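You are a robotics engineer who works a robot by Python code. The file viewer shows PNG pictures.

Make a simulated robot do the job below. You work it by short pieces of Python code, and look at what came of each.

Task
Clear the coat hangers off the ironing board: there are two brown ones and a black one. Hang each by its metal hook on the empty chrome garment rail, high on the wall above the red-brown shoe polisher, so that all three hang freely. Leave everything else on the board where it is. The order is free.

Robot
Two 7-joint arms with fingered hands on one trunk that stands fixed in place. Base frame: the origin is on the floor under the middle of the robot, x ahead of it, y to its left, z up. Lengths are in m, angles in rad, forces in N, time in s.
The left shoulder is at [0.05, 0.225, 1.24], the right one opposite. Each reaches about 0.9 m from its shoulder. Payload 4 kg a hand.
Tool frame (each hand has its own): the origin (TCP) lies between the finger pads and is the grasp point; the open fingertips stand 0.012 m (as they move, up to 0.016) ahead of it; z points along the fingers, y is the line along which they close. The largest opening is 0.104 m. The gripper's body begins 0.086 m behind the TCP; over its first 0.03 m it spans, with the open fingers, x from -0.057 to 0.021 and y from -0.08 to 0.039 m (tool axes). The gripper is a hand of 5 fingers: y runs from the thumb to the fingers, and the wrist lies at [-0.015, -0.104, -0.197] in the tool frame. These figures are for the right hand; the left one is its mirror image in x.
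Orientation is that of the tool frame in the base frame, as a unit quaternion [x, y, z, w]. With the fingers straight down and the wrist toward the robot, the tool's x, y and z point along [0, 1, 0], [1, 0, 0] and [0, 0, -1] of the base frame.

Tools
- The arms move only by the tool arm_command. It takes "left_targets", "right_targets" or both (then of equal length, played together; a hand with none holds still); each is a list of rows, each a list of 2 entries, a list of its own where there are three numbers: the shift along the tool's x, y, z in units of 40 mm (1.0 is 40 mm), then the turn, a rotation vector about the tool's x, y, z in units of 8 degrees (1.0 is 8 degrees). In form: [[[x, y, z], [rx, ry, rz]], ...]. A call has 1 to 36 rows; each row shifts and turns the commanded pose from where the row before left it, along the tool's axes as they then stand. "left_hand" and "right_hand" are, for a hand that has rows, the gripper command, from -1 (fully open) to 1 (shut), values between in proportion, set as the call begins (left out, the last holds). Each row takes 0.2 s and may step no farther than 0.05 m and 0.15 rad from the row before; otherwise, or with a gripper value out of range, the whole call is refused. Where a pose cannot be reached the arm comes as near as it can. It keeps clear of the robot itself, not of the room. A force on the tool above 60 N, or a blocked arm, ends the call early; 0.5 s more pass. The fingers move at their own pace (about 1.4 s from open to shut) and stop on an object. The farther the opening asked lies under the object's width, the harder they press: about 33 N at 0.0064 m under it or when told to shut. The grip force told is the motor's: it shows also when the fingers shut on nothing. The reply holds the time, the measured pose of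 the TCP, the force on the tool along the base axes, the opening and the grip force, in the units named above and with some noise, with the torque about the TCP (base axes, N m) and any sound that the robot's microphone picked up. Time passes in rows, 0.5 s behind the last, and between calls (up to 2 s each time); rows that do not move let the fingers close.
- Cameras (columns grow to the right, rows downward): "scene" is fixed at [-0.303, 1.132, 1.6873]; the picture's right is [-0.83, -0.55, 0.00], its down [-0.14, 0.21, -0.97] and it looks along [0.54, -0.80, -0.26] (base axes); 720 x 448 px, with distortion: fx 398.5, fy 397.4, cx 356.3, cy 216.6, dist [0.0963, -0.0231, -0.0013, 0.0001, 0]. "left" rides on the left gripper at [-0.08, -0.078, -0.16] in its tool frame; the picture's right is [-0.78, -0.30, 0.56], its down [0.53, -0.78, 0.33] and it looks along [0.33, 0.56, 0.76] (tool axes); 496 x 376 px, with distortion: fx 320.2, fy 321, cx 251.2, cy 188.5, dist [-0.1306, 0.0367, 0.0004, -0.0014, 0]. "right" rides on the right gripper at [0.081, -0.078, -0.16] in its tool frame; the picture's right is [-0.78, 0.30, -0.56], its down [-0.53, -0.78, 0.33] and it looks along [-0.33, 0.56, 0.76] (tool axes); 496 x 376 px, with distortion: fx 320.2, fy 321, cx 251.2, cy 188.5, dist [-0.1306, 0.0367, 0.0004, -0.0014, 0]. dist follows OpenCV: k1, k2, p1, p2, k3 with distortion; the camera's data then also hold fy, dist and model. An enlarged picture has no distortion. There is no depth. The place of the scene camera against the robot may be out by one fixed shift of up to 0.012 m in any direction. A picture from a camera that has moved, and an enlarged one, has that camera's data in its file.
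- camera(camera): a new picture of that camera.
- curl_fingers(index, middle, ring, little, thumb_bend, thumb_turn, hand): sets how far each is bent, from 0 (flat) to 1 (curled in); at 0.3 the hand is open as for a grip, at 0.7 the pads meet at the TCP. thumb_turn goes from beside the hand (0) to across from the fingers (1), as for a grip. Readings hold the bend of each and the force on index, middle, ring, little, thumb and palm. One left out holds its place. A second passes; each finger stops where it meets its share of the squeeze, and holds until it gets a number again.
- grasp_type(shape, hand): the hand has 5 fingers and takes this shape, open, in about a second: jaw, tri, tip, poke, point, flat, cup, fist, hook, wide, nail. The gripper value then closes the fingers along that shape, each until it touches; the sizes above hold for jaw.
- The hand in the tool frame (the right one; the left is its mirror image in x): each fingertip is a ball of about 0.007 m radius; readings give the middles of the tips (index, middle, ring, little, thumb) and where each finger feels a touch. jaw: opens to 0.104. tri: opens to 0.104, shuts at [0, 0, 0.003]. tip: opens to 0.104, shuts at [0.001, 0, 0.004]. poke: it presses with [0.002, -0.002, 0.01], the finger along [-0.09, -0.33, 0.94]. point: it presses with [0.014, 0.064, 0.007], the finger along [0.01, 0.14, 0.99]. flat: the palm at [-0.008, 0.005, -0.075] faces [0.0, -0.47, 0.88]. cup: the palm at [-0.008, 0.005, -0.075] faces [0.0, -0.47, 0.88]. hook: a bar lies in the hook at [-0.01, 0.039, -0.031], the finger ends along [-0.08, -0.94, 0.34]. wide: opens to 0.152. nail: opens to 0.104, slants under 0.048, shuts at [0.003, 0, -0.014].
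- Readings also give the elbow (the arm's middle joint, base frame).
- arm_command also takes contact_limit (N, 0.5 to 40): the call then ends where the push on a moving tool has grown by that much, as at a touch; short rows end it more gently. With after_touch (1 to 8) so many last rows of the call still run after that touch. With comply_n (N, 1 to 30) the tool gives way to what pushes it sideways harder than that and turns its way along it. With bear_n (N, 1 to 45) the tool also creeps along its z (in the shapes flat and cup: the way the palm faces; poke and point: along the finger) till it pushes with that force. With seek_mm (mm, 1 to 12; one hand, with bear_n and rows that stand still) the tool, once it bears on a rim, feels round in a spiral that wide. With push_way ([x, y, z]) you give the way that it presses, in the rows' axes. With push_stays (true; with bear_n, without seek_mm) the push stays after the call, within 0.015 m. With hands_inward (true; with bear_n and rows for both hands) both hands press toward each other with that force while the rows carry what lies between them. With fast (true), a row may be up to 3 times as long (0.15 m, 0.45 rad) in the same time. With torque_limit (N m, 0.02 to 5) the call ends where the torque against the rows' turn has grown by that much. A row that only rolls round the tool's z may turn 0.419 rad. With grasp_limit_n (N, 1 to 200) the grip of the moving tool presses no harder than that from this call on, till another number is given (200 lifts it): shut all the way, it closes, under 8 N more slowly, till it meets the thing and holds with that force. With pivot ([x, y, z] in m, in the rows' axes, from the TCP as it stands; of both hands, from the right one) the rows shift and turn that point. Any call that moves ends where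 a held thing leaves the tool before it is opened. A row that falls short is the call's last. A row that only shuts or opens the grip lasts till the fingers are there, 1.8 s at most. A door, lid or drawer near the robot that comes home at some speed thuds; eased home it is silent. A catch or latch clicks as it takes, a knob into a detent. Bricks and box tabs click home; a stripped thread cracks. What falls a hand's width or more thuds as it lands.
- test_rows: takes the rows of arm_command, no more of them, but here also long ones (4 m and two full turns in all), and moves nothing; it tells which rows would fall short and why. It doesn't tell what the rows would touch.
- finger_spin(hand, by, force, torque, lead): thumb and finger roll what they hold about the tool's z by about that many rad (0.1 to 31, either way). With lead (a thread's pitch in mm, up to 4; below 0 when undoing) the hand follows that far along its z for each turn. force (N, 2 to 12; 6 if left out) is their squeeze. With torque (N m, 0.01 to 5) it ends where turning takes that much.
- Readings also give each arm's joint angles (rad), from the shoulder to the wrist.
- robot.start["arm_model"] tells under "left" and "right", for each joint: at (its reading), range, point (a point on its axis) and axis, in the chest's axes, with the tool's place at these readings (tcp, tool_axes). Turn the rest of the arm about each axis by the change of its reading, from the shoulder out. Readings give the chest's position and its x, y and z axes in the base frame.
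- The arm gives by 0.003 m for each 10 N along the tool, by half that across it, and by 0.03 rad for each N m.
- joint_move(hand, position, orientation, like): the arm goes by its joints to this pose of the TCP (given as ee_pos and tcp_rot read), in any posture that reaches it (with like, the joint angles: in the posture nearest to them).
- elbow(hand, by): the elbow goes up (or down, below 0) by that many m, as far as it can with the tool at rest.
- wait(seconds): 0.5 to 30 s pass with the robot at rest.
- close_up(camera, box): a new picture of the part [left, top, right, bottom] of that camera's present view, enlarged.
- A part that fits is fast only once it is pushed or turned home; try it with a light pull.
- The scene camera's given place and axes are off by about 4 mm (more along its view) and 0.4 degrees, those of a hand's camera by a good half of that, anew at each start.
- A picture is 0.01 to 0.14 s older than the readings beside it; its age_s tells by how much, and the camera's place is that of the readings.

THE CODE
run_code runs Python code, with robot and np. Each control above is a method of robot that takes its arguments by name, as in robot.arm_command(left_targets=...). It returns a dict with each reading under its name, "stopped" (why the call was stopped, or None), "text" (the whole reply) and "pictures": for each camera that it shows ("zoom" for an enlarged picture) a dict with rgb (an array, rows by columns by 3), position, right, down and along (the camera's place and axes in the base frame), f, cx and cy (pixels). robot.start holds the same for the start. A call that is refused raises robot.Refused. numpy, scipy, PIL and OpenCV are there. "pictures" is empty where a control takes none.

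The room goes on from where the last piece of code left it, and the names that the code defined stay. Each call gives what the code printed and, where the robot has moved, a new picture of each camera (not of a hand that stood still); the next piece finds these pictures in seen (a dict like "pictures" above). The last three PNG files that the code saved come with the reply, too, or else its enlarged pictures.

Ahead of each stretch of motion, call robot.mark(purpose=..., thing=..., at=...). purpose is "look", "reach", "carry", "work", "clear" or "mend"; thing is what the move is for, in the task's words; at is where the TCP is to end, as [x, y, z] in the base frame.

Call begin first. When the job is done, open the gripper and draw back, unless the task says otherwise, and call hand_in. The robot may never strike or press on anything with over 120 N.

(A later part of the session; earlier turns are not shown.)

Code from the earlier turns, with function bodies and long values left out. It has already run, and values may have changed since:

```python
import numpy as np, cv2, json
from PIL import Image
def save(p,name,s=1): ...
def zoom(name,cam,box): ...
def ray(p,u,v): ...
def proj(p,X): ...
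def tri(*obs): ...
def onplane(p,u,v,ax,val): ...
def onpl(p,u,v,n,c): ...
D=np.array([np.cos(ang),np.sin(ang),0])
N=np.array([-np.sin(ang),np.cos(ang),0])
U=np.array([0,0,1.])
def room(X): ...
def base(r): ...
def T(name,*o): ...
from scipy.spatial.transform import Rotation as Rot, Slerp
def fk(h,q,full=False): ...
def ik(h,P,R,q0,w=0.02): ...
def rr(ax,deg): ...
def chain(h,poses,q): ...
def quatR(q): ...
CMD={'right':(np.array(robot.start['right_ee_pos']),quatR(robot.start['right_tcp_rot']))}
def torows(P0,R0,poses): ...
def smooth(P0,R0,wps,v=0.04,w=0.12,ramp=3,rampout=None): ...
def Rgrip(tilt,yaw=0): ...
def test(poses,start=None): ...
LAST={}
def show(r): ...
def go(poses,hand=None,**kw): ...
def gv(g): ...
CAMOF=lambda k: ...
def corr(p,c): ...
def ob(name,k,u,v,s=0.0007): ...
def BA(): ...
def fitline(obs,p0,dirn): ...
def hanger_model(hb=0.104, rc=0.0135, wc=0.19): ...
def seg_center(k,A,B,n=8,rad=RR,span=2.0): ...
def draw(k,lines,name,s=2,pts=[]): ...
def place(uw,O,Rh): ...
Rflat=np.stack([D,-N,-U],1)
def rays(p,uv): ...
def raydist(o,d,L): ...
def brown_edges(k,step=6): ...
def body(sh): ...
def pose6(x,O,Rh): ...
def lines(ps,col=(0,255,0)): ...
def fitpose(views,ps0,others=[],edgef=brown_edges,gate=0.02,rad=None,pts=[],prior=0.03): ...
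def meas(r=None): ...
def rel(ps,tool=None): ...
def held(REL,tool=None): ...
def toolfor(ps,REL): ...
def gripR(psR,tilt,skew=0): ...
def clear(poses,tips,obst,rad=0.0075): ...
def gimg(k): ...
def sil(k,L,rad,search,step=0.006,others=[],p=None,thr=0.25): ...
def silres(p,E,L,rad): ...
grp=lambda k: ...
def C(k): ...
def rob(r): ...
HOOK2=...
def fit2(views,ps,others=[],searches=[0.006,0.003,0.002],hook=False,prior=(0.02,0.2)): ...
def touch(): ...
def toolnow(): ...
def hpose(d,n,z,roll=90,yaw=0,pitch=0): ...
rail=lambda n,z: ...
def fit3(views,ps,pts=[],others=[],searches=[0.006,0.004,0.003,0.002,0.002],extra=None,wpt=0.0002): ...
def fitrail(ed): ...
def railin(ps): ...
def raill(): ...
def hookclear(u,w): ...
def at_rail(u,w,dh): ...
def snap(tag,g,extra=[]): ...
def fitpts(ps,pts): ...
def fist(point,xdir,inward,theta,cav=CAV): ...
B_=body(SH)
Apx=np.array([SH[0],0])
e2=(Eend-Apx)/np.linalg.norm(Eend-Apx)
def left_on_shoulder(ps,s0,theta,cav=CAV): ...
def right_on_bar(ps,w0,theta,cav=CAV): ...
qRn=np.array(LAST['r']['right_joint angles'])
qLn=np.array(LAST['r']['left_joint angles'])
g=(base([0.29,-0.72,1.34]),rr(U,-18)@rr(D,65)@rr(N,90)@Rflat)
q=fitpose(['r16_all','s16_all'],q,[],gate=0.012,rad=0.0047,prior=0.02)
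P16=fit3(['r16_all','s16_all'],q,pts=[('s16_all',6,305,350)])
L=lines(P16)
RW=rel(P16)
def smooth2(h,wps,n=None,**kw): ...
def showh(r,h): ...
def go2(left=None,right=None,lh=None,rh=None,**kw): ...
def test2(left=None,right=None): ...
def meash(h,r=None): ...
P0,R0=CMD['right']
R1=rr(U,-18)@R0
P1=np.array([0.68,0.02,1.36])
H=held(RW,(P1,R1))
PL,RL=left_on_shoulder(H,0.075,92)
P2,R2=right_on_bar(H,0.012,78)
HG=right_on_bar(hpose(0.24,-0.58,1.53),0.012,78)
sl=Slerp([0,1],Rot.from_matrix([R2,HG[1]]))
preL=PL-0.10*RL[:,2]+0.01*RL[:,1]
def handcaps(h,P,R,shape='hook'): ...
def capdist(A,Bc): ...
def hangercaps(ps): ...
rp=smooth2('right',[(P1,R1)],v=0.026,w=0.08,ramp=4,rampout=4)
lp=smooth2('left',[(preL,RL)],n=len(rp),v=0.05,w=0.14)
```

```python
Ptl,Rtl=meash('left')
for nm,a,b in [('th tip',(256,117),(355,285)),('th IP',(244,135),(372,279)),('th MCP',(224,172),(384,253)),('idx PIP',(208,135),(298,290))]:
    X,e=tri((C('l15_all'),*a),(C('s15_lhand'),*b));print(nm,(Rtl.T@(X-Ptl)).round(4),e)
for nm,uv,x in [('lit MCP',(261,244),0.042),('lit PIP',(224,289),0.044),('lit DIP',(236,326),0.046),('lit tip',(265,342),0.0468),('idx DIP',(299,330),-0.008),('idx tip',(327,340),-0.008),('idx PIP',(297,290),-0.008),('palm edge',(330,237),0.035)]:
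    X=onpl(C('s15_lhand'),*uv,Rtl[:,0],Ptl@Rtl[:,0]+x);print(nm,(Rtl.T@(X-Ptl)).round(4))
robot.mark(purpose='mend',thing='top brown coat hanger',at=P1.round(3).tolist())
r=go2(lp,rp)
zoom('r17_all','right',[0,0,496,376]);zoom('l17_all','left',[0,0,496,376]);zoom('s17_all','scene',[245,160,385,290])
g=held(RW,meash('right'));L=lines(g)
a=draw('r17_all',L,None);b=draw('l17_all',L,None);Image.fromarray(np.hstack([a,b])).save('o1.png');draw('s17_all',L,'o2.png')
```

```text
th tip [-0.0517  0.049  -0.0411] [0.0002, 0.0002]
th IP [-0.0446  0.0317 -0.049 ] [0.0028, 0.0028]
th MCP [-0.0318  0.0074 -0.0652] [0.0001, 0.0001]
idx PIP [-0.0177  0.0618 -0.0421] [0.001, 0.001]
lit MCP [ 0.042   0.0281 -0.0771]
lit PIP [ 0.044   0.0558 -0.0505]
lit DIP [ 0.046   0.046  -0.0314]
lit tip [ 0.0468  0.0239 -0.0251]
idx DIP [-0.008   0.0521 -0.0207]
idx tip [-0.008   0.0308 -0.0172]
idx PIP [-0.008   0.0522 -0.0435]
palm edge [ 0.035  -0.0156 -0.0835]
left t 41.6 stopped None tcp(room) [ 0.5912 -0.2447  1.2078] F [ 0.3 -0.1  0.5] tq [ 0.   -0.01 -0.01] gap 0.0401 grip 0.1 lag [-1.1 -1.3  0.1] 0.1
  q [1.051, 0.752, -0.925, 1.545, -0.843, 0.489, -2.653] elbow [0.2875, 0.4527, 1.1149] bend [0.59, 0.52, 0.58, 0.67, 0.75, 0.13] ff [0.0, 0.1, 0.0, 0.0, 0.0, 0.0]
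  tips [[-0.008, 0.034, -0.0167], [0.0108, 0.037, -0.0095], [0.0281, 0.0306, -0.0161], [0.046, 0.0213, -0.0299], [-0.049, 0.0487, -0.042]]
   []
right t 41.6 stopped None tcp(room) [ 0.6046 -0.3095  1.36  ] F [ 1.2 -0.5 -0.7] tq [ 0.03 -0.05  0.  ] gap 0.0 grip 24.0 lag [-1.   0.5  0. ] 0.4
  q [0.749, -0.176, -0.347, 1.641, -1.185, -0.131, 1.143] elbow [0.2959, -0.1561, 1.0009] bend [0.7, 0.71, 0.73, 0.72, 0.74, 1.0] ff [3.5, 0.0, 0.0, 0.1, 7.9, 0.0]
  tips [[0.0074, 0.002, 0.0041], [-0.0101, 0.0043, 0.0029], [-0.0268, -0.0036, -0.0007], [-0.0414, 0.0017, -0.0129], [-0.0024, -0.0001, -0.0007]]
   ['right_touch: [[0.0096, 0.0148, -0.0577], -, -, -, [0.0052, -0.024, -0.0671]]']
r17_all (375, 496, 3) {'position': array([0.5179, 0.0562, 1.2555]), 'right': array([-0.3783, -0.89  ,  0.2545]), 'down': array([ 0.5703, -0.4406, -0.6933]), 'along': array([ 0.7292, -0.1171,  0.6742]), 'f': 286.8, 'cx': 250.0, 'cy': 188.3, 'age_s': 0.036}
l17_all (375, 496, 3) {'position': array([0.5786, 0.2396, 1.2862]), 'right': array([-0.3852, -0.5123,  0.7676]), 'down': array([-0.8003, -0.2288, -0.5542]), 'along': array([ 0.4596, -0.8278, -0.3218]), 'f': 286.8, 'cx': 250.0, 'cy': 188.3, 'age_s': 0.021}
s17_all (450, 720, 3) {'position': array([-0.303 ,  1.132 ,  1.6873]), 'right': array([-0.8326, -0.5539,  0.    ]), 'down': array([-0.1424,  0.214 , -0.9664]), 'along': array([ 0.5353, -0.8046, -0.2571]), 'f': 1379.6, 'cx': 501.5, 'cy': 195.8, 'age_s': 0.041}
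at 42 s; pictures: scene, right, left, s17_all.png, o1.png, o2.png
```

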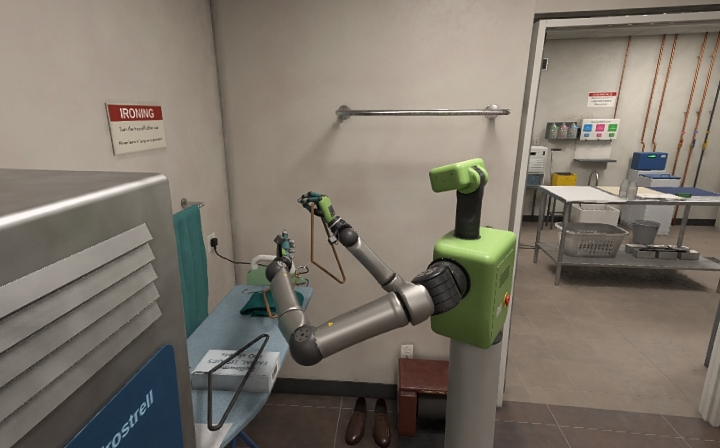

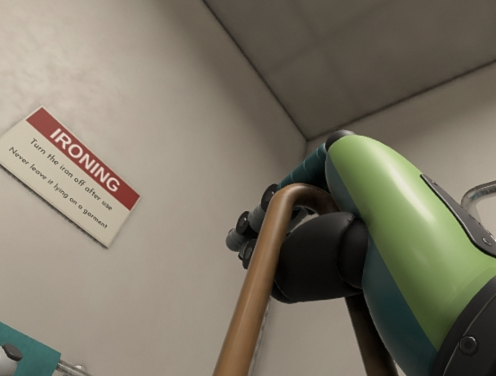

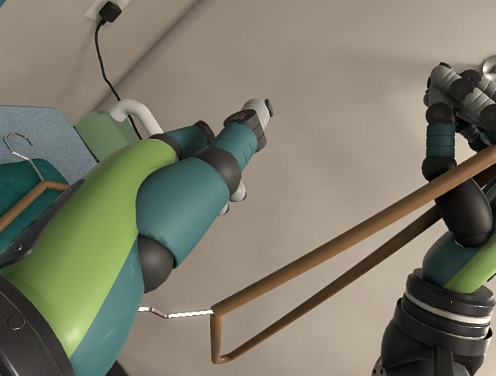

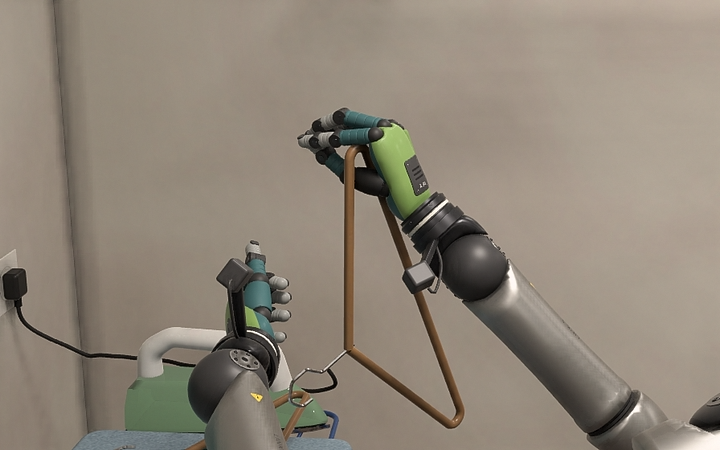

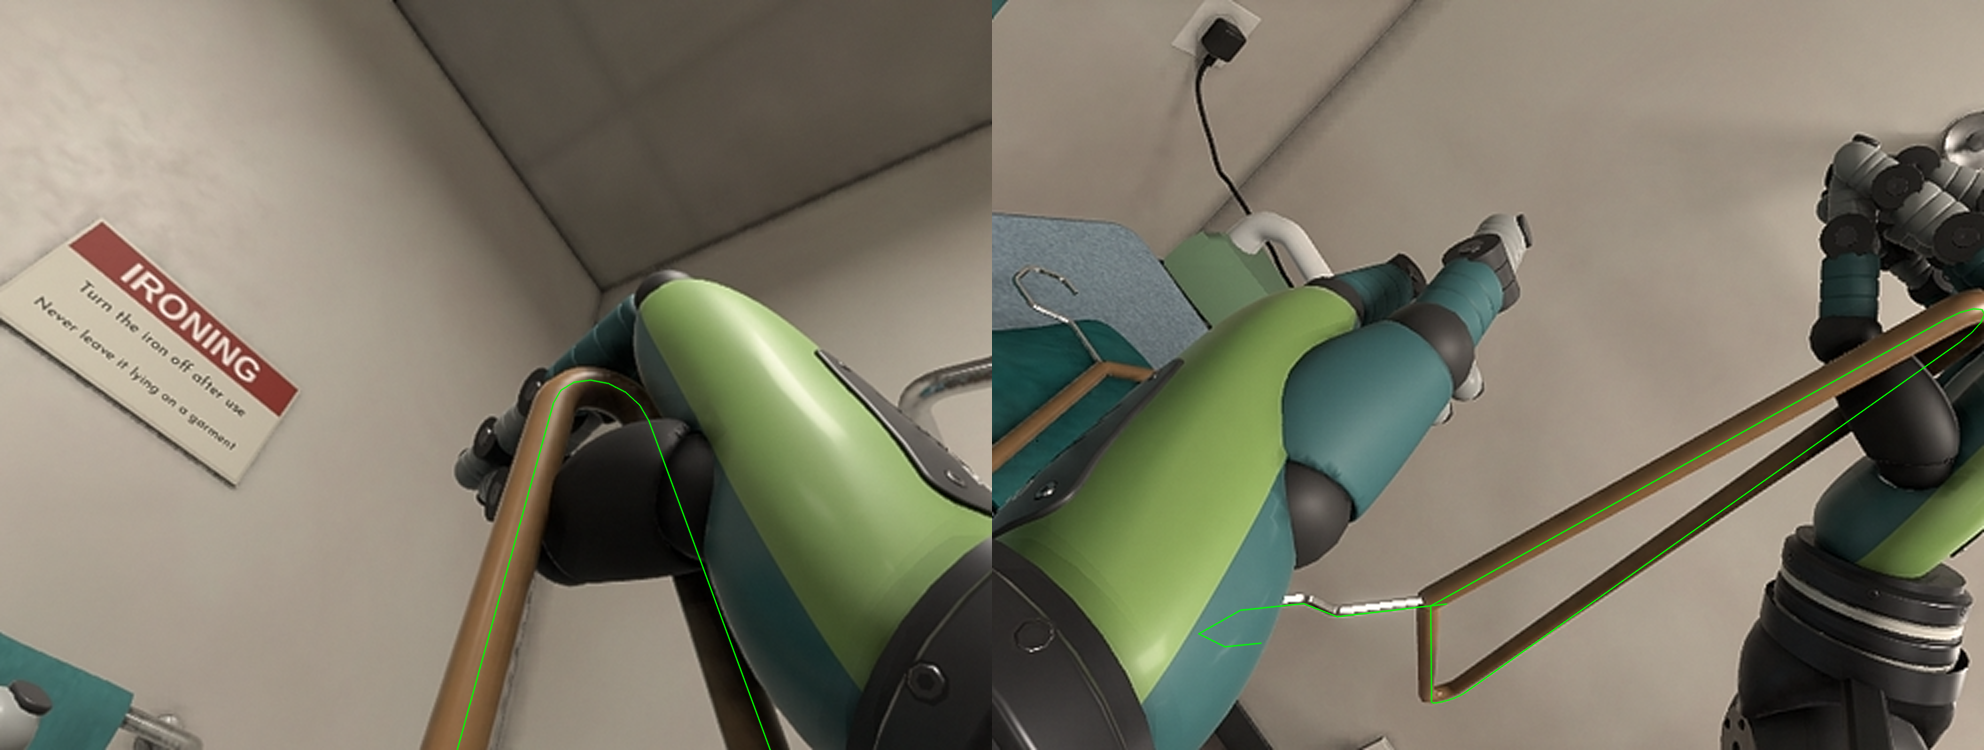

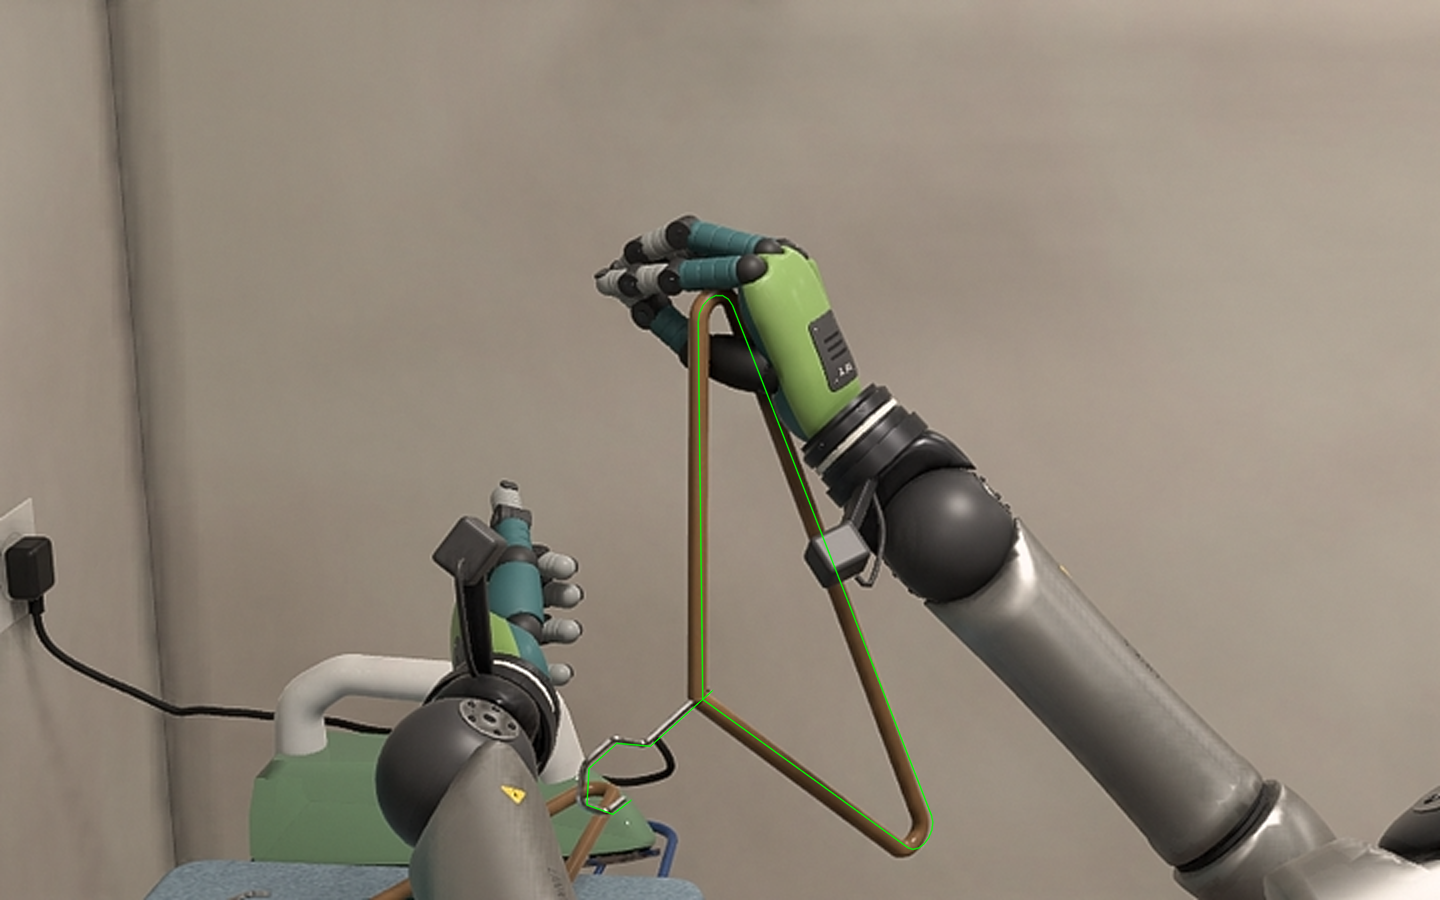

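```python
def handcaps(h,P,R,shape='hook'):
    m=np.array([1,1,1.]) if h=='right' else np.array([-1,1,1.])
    c=[((x,-0.04,-0.115),(x,0.025,-0.083),0.013) for x in (0.008,-0.015,-0.04)]
    c+=[((-0.015,-0.06,-0.138),(-0.015,-0.104,-0.197),0.044),((0.081,-0.078,-0.165),(0.085,-0.088,-0.18),0.026)]
    if shape=='hook':
        for x,tp in [(0.008,(0.034,-0.0167)),(-0.011,(0.0374,-0.0094)),(-0.0285,(0.031,-0.016)),(-0.046,(0.0215,-0.03))]:
            ty,tz=tp;c+=[((x,0.033,-0.075),(x,0.06,-0.045),0.009),((x,0.06,-0.045),(x,ty+0.019,tz-0.005),0.009),((x,ty+0.019,tz-0.005),(x,ty,tz),0.0075)]
        c+=[((0.012,-0.025,-0.085),(0.032,0.0074,-0.0652),0.013),((0.032,0.0074,-0.0652),(0.05,0.0487,-0.042),0.0095)]
    else:
        for x in (0.006,-0.011,-0.028,-0.043): c+=[((x,0.035,-0.075),(x,0.022,-0.03),0.009),((x,0.022,-0.03),(x,0.004,0.003),0.008)]
        c+=[((0.005,-0.03,-0.09),(0,-0.037,-0.045),0.014),((0,-0.037,-0.045),(0,0,0),0.009)]
    return [(P+R@(np.array(a)*m),P+R@(np.array(b)*m),r) for a,b,r in c]
def fist2(h,point,todown,inward,theta,cav,skew):
    """rod through tool point cav; todown = rod direction toward the little finger; skew = its (y,z) slope that way"""
    sx=1. if h=='left' else -1.
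    t=np.array([sx,skew[0],skew[1]]);t/=np.linalg.norm(t)
    m=np.array([0,np.cos(np.radians(theta)),np.sin(np.radians(theta))]);m-=t*(m@t);m/=np.linalg.norm(m)
    a=todown/np.linalg.norm(todown);b=inward-a*(inward@a);b/=np.linalg.norm(b)
    R=np.stack([a,b,np.cross(a,b)],1)@np.stack([t,m,np.cross(t,m)],1).T
    return point-R@np.asarray(cav),R
P17=fit3(['r17_all','l17_all','s17_all'],g)
e=P17[1][:,:2]@e2;pt=place((Apx+0.08*e2)[None],*P17)[0]
PL,RL=fist2('left',pt,-e,-P17[1][:,0],92,[0,0.007,-0.047],(0.07,-0.14))
lp=smooth2('left',[(PL,RL)],v=0.018,w=0.06,ramp=1,rampout=3)
print([capdist(handcaps('left',*a),hangercaps(P17)) for a in lp]);print(capdist(handcaps('left',PL,RL),handcaps('right',*meash('right'),'jaw')))
test2(lp)
```

```text
med mm [('r17_all', 60, 0.81), ('l17_all', 231, 0.29), ('s17_all', 285, 0.3)] pts mm []
O [ 0.4969 -0.3577  1.1788] u [ 0.5689  0.7191 -0.3991] w [-0.2255 -0.3303 -0.9166]
[(35, 16, 18), (36, 16, 18), (26, 13, 0), (13, 16, 0), (3, 16, 0), (5, 16, 0), (8, 17, 0), (4, 17, 0)]
(39, 18, 13)
['every row is in reach']
at 42 s; pictures: scene
```

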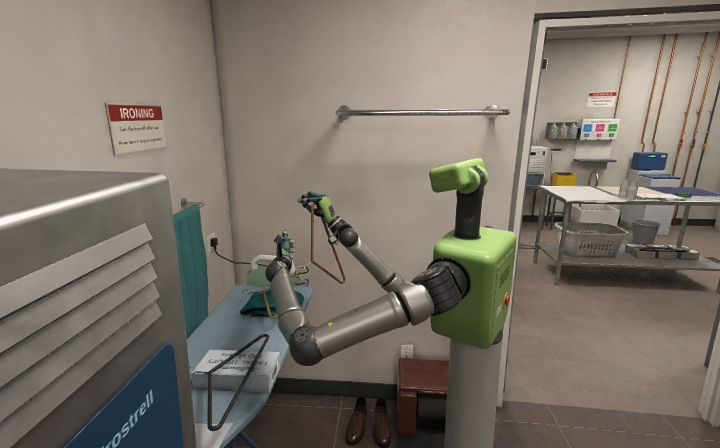

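```python
lp=smooth2('left',[(PL-0.03*RL[:,2]+0.009*RL[:,1],RL),(PL,RL)],v=0.018,w=0.06,ramp=1,rampout=3)
robot.mark(purpose='mend',thing='top brown coat hanger',at=PL.round(3).tolist())
r=go2(left=lp)
r=go2(left=[CMD['left']],lh=0.0,grasp_limit_n=12)
zoom('r18_all','right',[0,0,496,376]);zoom('l18_all','left',[0,0,496,376]);zoom('s18_all','scene',[265,200,365,290])
L=lines(P17)
a=draw('r18_all',L,None);b=draw('l18_all',L,None);Image.fromarray(np.hstack([a,b])).save('o1.png');draw('s18_all',L,'o2.png')
```

```text
left t 43.6 stopped None tcp(room) [ 0.525  -0.3133  1.2197] F [ 0.1 -0.5 -0.3] tq [-0.   -0.01  0.03] gap 0.0401 grip 0.1 lag [-0.9 -3.6 -0.1] 0.3
  q [1.152, 0.674, -1.147, 1.676, -0.93, 0.171, -2.393] elbow [0.3113, 0.4281, 1.1304] bend [0.59, 0.52, 0.58, 0.67, 0.75, 0.13] ff [0.0, 0.0, 0.0, 0.0, 0.1, 0.0]
  tips [[-0.008, 0.034, -0.0167], [0.0108, 0.037, -0.0095], [0.0281, 0.0306, -0.0161], [0.046, 0.0213, -0.0299], [-0.049, 0.0487, -0.042]]
   []
right t 43.6 stopped None tcp(room) [ 0.6046 -0.3095  1.3602] F [-0.1  0.7  0.5] tq [-0.02 -0.04 -0.03] gap 0.0 grip 24.1 lag [-1.   0.5  0.2] 0.4
  q [0.75, -0.176, -0.347, 1.641, -1.185, -0.133, 1.145] elbow [0.2991, -0.1554, 1.0034] bend [0.7, 0.71, 0.73, 0.72, 0.74, 1.0] ff [3.5, 0.1, 0.0, 0.0, 7.9, 0.0]
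  tips [[0.0074, 0.002, 0.0041], [-0.0101, 0.0043, 0.0029], [-0.0268, -0.0036, -0.0007], [-0.0414, 0.0017, -0.0129], [-0.0024, -0.0001, -0.0007]]
   ['right_touch: [[0.0104, 0.0149, -0.0566], -, -, -, [0.0056, -0.0248, -0.0674]]']
left t 44.9 stopped None tcp(room) [ 0.5252 -0.3131  1.2201] F [-0.4 -0.   0.6] tq [-0.    0.04 -0.01] gap 0.0206 grip 0.1 lag [-0.7 -3.4  0.3] 0.3
  q [1.152, 0.674, -1.145, 1.676, -0.93, 0.171, -2.393] elbow [0.3133, 0.4296, 1.1311] bend [0.8, 0.78, 0.79, 0.81, 0.78, 0.13] ff [0.0, 0.0, 0.0, 0.1, 0.0, 0.0]
  tips [[-0.0072, 0.0119, -0.0324], [0.0102, 0.0131, -0.0277], [0.0268, 0.0091, -0.0329], [0.0452, 0.0038, -0.0441], [-0.0452, 0.0509, -0.0433]]
   ['left_mean force: [-0.11, 0.37, -0.04]']
right t 44.9 stopped None tcp(room) [ 0.6046 -0.3094  1.3602] F [-0.6  0.4  0. ] tq [ 0.02 -0.05  0.01] gap 0.0 grip 23.8 lag [-0.9  0.6  0.2] 0.4
  q [0.75, -0.176, -0.347, 1.641, -1.185, -0.133, 1.145] elbow [0.2991, -0.1554, 1.0034] bend [0.7, 0.71, 0.73, 0.72, 0.74, 1.0] ff [3.5, 0.0, 0.0, 0.0, 7.9, 0.1]
  tips [[0.0074, 0.002, 0.0041], [-0.0101, 0.0043, 0.0029], [-0.0268, -0.0036, -0.0007], [-0.0414, 0.0017, -0.0129], [-0.0024, -0.0001, -0.0007]]
   ['right_mean force: [0.28, -0.19, -0.02]', 'right_touch: [[0.0097, 0.0151, -0.0565], -, -, -, [0.0043, -0.0238, -0.0679]]']
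r18_all (375, 496, 3) {'position': array([0.5179, 0.0562, 1.2556]), 'right': array([-0.3782, -0.89  ,  0.2545]), 'down': array([ 0.5705, -0.4406, -0.693 ]), 'along': array([ 0.7291, -0.1169,  0.6744]), 'f': 286.8, 'cx': 250.0, 'cy': 188.3, 'age_s': 0.036}
l18_all (375, 496, 3) {'position': array([0.5569, 0.156 , 1.2829]), 'right': array([-0.3159, -0.4159,  0.8528]), 'down': array([-0.8398, -0.2957, -0.4554]), 'along': array([ 0.4416, -0.86  , -0.2559]), 'f': 286.8, 'cx': 250.0, 'cy': 188.3, 'age_s': 0.022}
s18_all (450, 720, 3) {'position': array([-0.303 ,  1.132 ,  1.6873]), 'right': array([-0.8326, -0.5539,  0.    ]), 'down': array([-0.1424,  0.214 , -0.9664]), 'along': array([ 0.5353, -0.8046, -0.2571]), 'f': 1990.9, 'cx': 565.0, 'cy': 83.2, 'age_s': 0.042}
at 45 s; pictures: scene, left, s18_all.png, o1.png, o2.png
```

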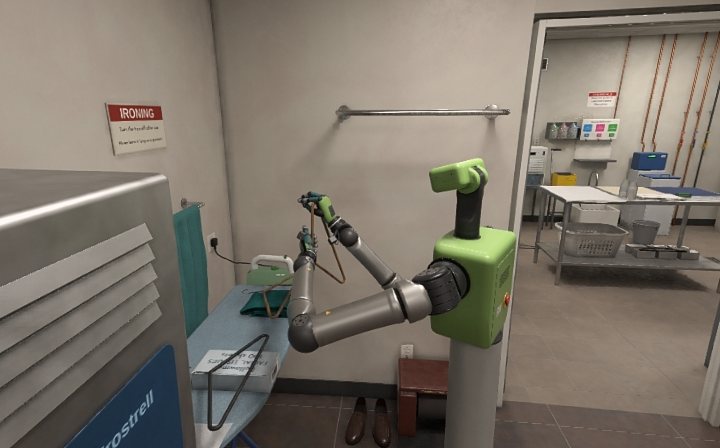

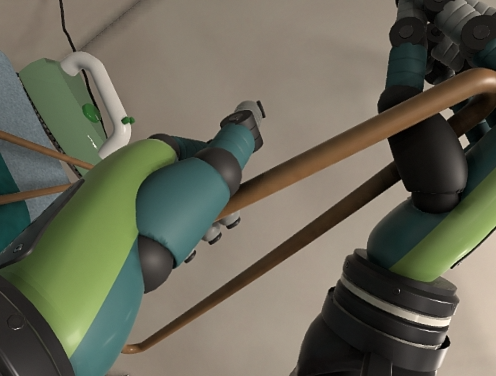

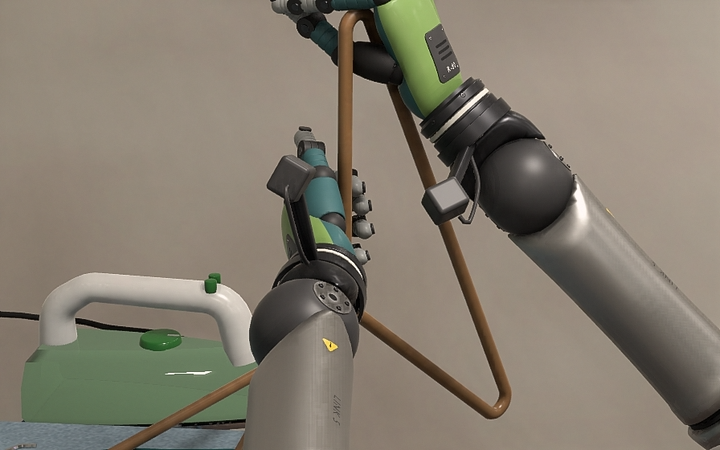

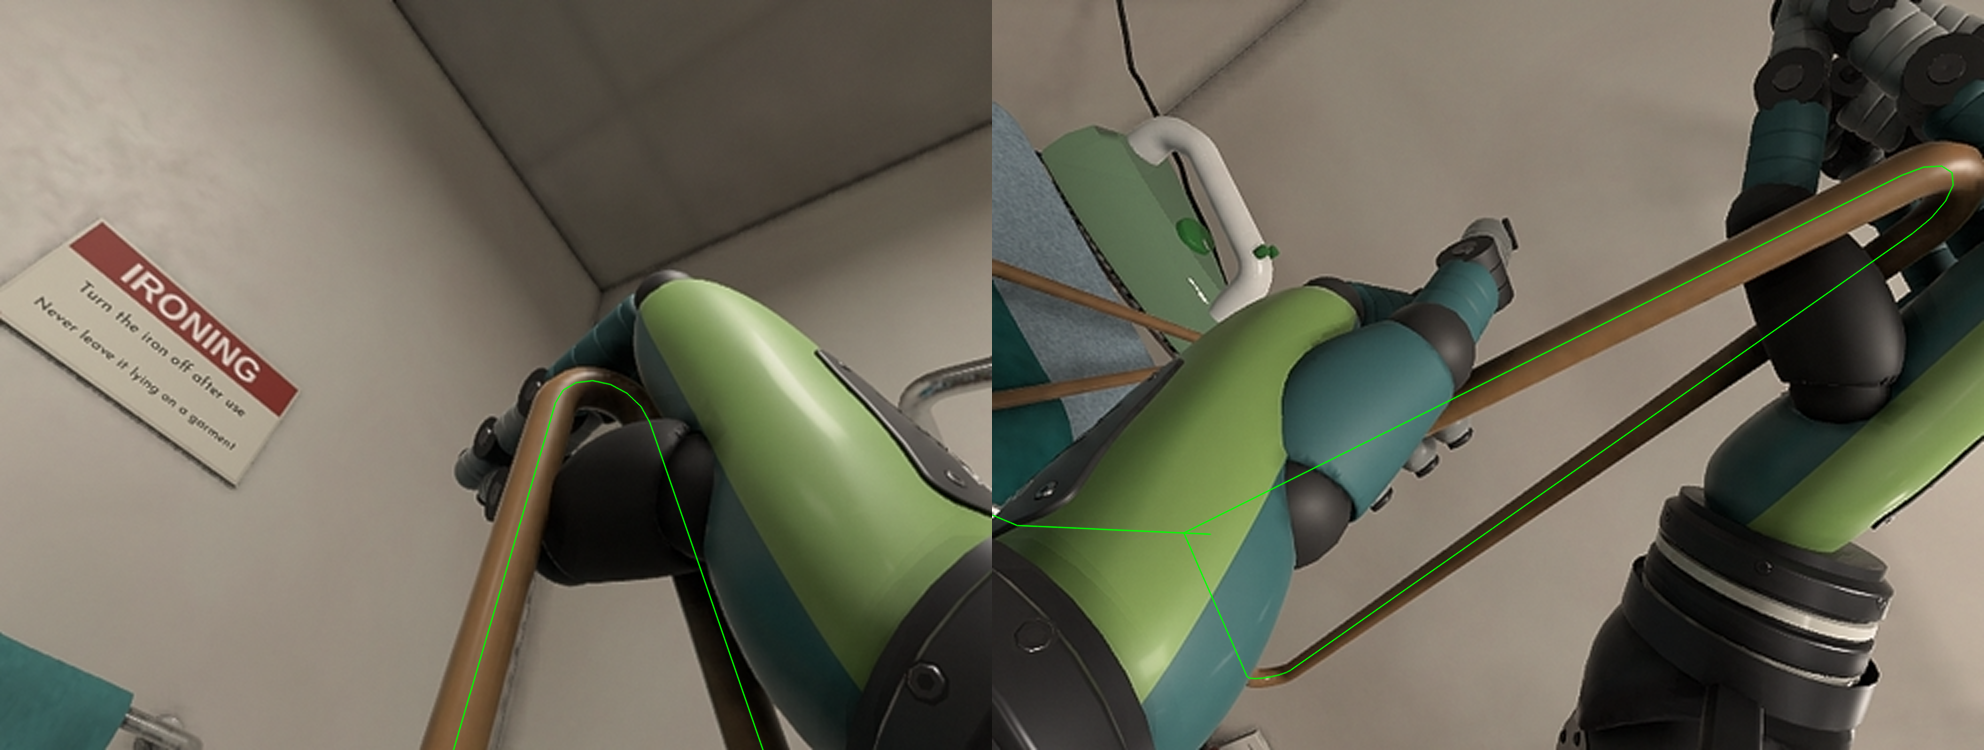

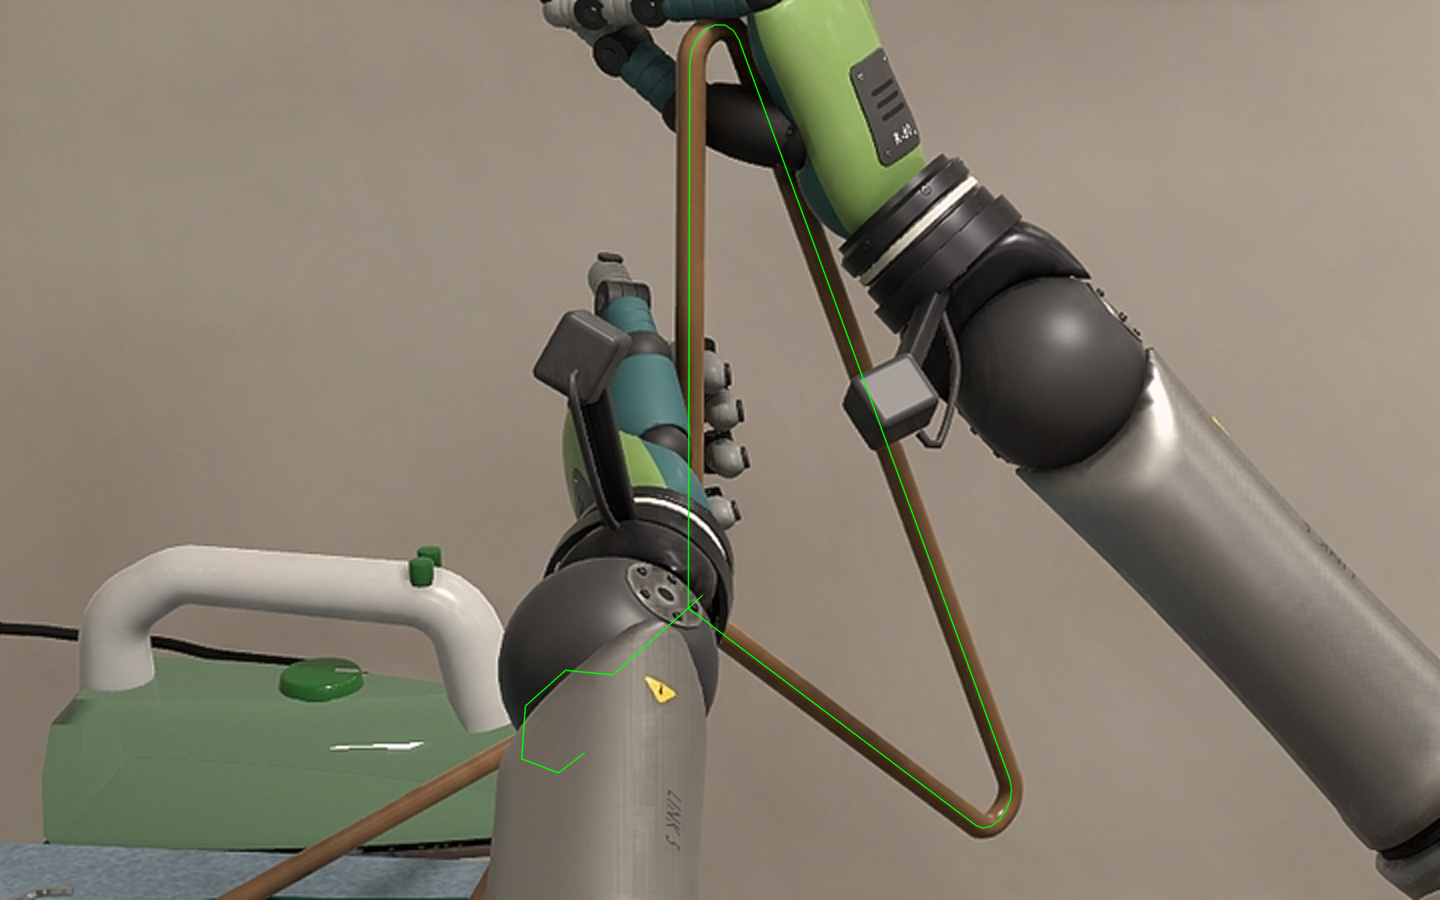

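```python
Pm,Rm_=meash('left');rod=Rm_.T@(pt-Pm);print('rod in left',rod.round(4))
P0,R0=CMD['left'];dP=R0@np.array([0,rod[1]-0.0185,rod[2]+0.0455])
robot.mark(purpose='mend',thing='top brown coat hanger',at=(P0+dP).round(3).tolist())
r=go2(left=[(P0+0.6*dP,R0),(P0+dP,R0)])
r=go2(left=[CMD['left']]*2,lh=1.0,grasp_limit_n=20)
zoom('r19_all','right',[0,0,496,376]);zoom('l19_all','left',[0,0,496,376]);zoom('s19_all','scene',[265,200,365,290])
P19=fit3(['l19_all','s19_all'],P17,searches=[0.01,0.006,0.004,0.002])
L=lines(P19)
a=draw('r19_all',L,None);b=draw('l19_all',L,None);Image.fromarray(np.hstack([a,b])).save('o1.png');draw('s19_all',L,'o2.png')
Pm,Rm_=meash('left');print('rod',(Rm_.T@(place((Apx+0.08*e2)[None],*P19)[0]-Pm)).round(4),(Rm_.T@-(P19[1][:,:2]@e2)).round(3))
```

```text
rod in left [-0.0002  0.0057 -0.0501]
left t 45.8 stopped None tcp(room) [ 0.5176 -0.3003  1.2198] F [ 0.5  0.2 -0.8] tq [-0.02 -0.02 -0.02] gap 0.0199 grip 0.0 lag [-0.7 -1.9  0. ] 0.3
  q [1.15, 0.712, -1.157, 1.728, -0.934, 0.15, -2.375] elbow [0.3054, 0.4404, 1.1323] bend [0.81, 0.78, 0.8, 0.82, 0.76, 0.13] ff [0.3, 0.0, 0.0, 0.4, 0.0, 0.0]
  tips [[-0.007, 0.0113, -0.0329], [0.0102, 0.0131, -0.0277], [0.0262, 0.0078, -0.0343], [0.0457, 0.0041, -0.0458], [-0.0488, 0.0487, -0.0418]]
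   ['left_touch: [[-0.0081, 0.0137, -0.0389], -, -, [0.0509, 0.0234, -0.0562], -]']
right t 45.8 stopped None tcp(room) [ 0.6047 -0.3094  1.36  ] F [-0.7  1.   0.6] tq [ 0.11 -0.    0.  ] gap 0.0 grip 24.3 lag [-0.8  0.7  0. ] 0.4
  q [0.75, -0.175, -0.351, 1.641, -1.182, -0.136, 1.143] elbow [0.2989, -0.1589, 1.0006] bend [0.7, 0.71, 0.73, 0.72, 0.74, 1.0] ff [3.9, 0.0, 0.0, 0.1, 8.7, 0.1]
  tips [[0.0074, 0.002, 0.0041], [-0.0101, 0.0043, 0.0029], [-0.0268, -0.0036, -0.0007], [-0.0414, 0.0017, -0.0129], [-0.0024, -0.0001, -0.0007]]
   ['right_touch: [[0.0105, 0.015, -0.0569], -, -, -, [0.0051, -0.024, -0.0674]]']
left t 46.7 stopped None tcp(room) [ 0.5176 -0.3002  1.2196] F [ 0.3 -1.  -0.1] tq [-0.01  0.   -0.02] gap 0.0117 grip 15.5 lag [-0.7 -1.8 -0.2] 0.3
  q [1.15, 0.712, -1.157, 1.726, -0.934, 0.152, -2.377] elbow [0.3054, 0.4404, 1.1323] bend [0.82, 0.9, 0.91, 0.83, 0.75, 0.13] ff [0.5, 0.1, 0.0, 0.3, 0.0, 0.0]
  tips [[-0.0069, 0.0094, -0.0347], [0.0098, 0.0032, -0.0451], [0.0267, -0.0012, -0.0501], [0.0438, 0.0042, -0.0476], [-0.0488, 0.0487, -0.0418]]
   ['left_mean force: [0.15, -0.99, 0.43]', 'left_touch: [[-0.0075, 0.013, -0.0407], -, -, -, -]']
right t 46.7 stopped None tcp(room) [ 0.6046 -0.3094  1.3602] F [-0.8  1.  -0.8] tq [ 0.11 -0.04 -0.05] gap 0.0 grip 24.0 lag [-0.9  0.6  0.2] 0.4
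  q [0.749, -0.176, -0.347, 1.641, -1.185, -0.134, 1.143] elbow [0.2956, -0.1563, 1.0002] bend [0.7, 0.71, 0.73, 0.72, 0.74, 1.0] ff [3.9, 0.0, 0.2, 0.0, 9.0, 0.0]
  tips [[0.0074, 0.002, 0.0041], [-0.0101, 0.0043, 0.0029], [-0.0268, -0.0036, -0.0007], [-0.0414, 0.0017, -0.0129], [-0.0007, 0.0001, 0.0002]]
   ['right_mean force: [-0.35, 0.78, 0.07]', 'right_touch: [[0.0098, 0.0154, -0.0572], -, -, -, [0.0045, -0.0238, -0.0684]]']
r19_all (375, 496, 3) {'position': array([0.5177, 0.0566, 1.2559]), 'right': array([-0.3784, -0.8903,  0.2531]), 'down': array([ 0.5694, -0.4395, -0.6947]), 'along': array([ 0.7298, -0.1187,  0.6733]), 'f': 286.8, 'cx': 250.0, 'cy': 188.3, 'age_s': 0.037}
l19_all (375, 496, 3) {'position': array([0.5459, 0.1628, 1.2827]), 'right': array([-0.3166, -0.4161,  0.8524]), 'down': array([-0.8401, -0.2944, -0.4556]), 'along': array([ 0.4405, -0.8604, -0.2564]), 'f': 286.8, 'cx': 250.0, 'cy': 188.3, 'age_s': 0.022}
s19_all (450, 720, 3) {'position': array([-0.303 ,  1.132 ,  1.6873]), 'right': array([-0.8326, -0.5539,  0.    ]), 'down': array([-0.1424,  0.214 , -0.9664]), 'along': array([ 0.5353, -0.8046, -0.2571]), 'f': 1990.9, 'cx': 565.0, 'cy': 83.2, 'age_s': 0.042}
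med mm [('l19_all', 213, 0.25), ('s19_all', 283, 0.26)] pts mm []
O [ 0.4964 -0.353   1.1764] u [ 0.5449  0.7489 -0.3771] w [-0.2299 -0.2991 -0.9261]
rod [-0.0007  0.0148 -0.0468] [ 0.985  0.032 -0.168]
at 47 s; pictures: scene, left, s19_all.png, o1.png, o2.png
```

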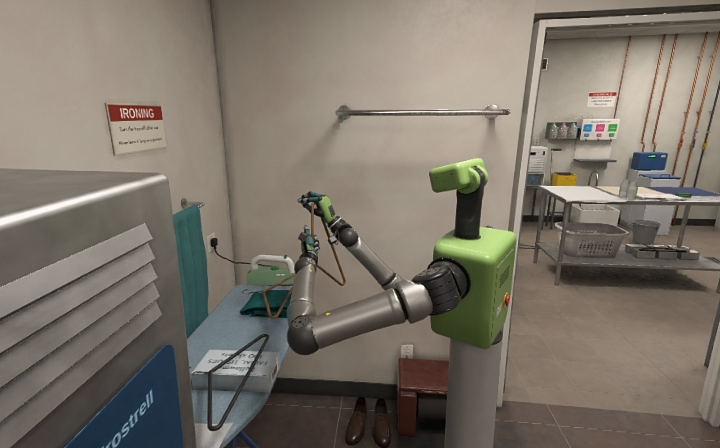

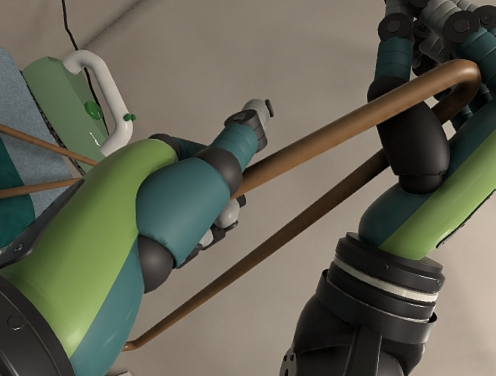

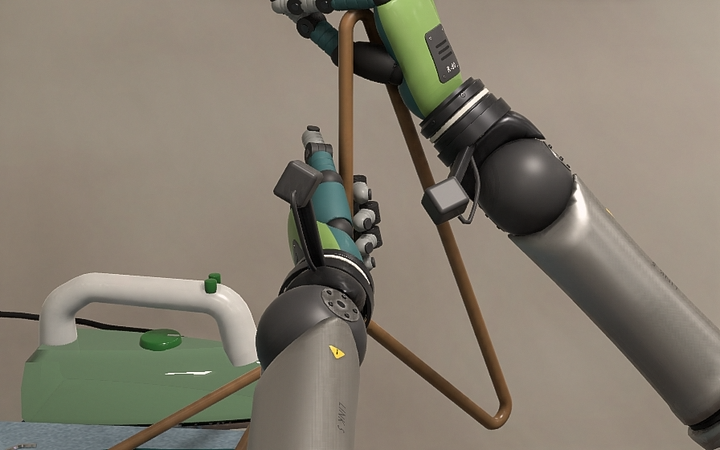

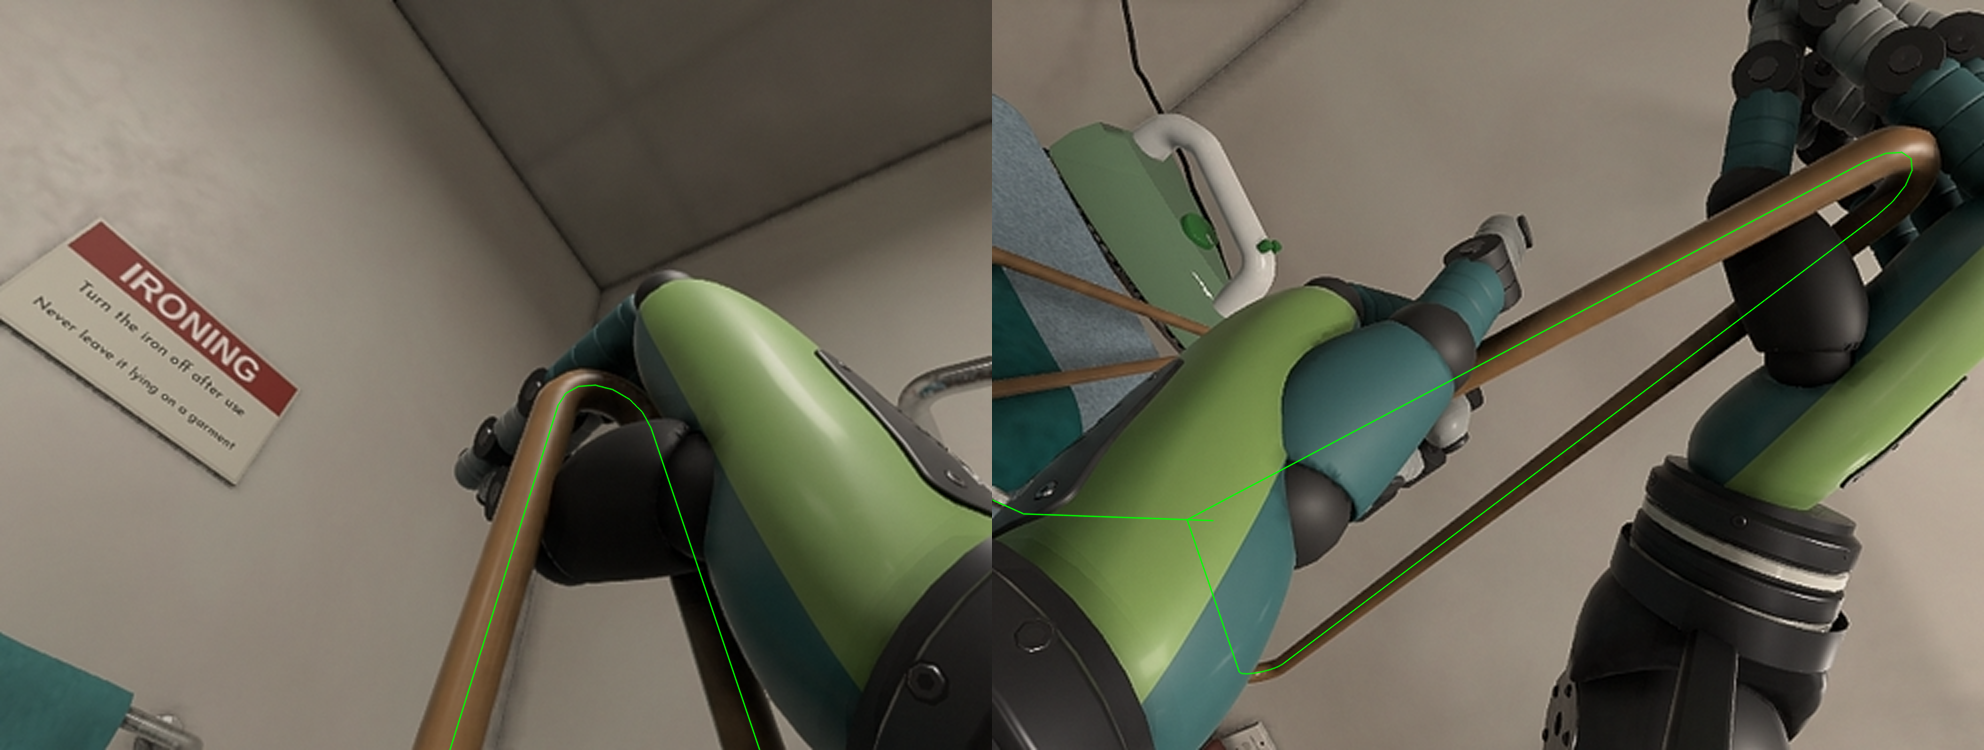

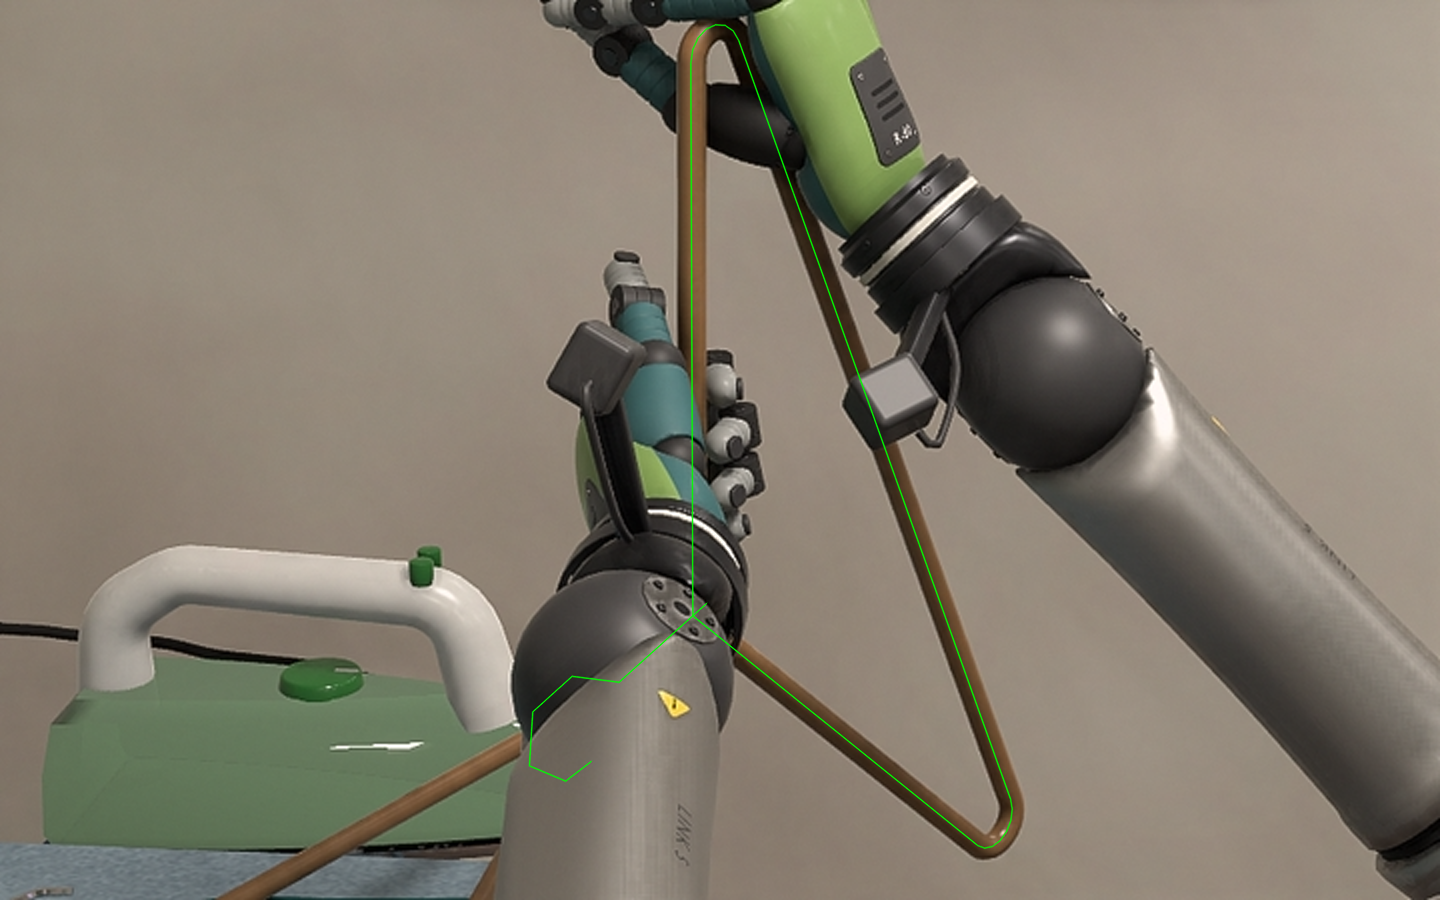

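```python
r=robot.wait(seconds=1.0);LAST['r']=r;showh(r,'left');showh(r,'right')
zoom('l20_all','left',[0,0,496,376]);zoom('s20_all','scene',[265,200,365,290])
P20=fit3(['l20_all','s20_all'],P19,searches=[0.01,0.006,0.004,0.002])
L=lines(P20)
draw('l20_all',L,'o1.png');draw('s20_all',L,'o2.png')
Pm,Rm_=meash('left');print('rod',(Rm_.T@(place((Apx+0.08*e2)[None],*P20)[0]-Pm)).round(4),(Rm_.T@-(P20[1][:,:2]@e2)).round(3))
```

```text
left t 47.7 stopped None tcp(room) [ 0.5174 -0.3004  1.2196] F [-0.6 -0.5 -0.2] tq [ 0.   -0.12  0.01] gap 0.0076 grip 19.5 lag [-0.9 -2.  -0.2] 0.3
  q [1.152, 0.712, -1.159, 1.726, -0.934, 0.152, -2.377] elbow [0.3057, 0.4385, 1.1348] bend [0.86, 0.95, 0.95, 0.85, 0.8, 0.13] ff [1.7, 0.5, 0.1, 1.2, 0.0, 0.1]
  tips [[-0.0073, 0.006, -0.04], [0.01, 0.0015, -0.052], [0.0266, -0.001, -0.0557], [0.0441, 0.0022, -0.0503], [-0.04, 0.0523, -0.044]]
   ['left_mean force: [0.1, -0.89, 0.19]', 'left_touch: [[-0.0074, 0.0098, -0.0429], [0.0098, 0.0088, -0.0497], -, [0.0482, 0.0211, -0.0603], -]']
right t 47.7 stopped None tcp(room) [ 0.6047 -0.3094  1.3602] F [0.9 0.8 0.3] tq [ 0.16 -0.09 -0.06] gap 0.0 grip 24.3 lag [-0.9  0.7  0.2] 0.5
  q [0.749, -0.18, -0.346, 1.641, -1.189, -0.134, 1.143] elbow [0.2987, -0.156, 1.0013] bend [0.7, 0.71, 0.73, 0.72, 0.74, 1.0] ff [4.2, 0.1, 0.0, 0.0, 9.8, 0.1]
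  tips [[0.0074, 0.002, 0.0041], [-0.0101, 0.0043, 0.0029], [-0.0268, -0.0036, -0.0007], [-0.0414, 0.0017, -0.0129], [-0.0007, 0.0001, 0.0002]]
   ['right_mean force: [-0.11, 0.85, 0.05]', 'right_touch: [[0.0096, 0.0144, -0.0569], -, -, -, [0.0025, -0.0237, -0.0677]]']
l20_all (375, 496, 3) {'position': array([0.5458, 0.1624, 1.2829]), 'right': array([-0.3176, -0.4173,  0.8515]), 'down': array([-0.8396, -0.2935, -0.4569]), 'along': array([ 0.4406, -0.8601, -0.2572]), 'f': 286.8, 'cx': 250.0, 'cy': 188.3, 'age_s': 0.022}
s20_all (450, 720, 3) {'position': array([-0.303 ,  1.132 ,  1.6873]), 'right': array([-0.8326, -0.5539,  0.    ]), 'down': array([-0.1424,  0.214 , -0.9664]), 'along': array([ 0.5353, -0.8046, -0.2571]), 'f': 1990.9, 'cx': 565.0, 'cy': 83.2, 'age_s': 0.042}
med mm [('l20_all', 210, 0.24), ('s20_all', 286, 0.27)] pts mm []
O [ 0.496  -0.35    1.1757] u [ 0.5444  0.7543 -0.3669] w [-0.2326 -0.2844 -0.9301]
rod [-0.0013  0.0134 -0.0488] [ 0.984  0.021 -0.178]
at 48 s; pictures: scene, left, s20_all.png, o1.png, o2.png
```

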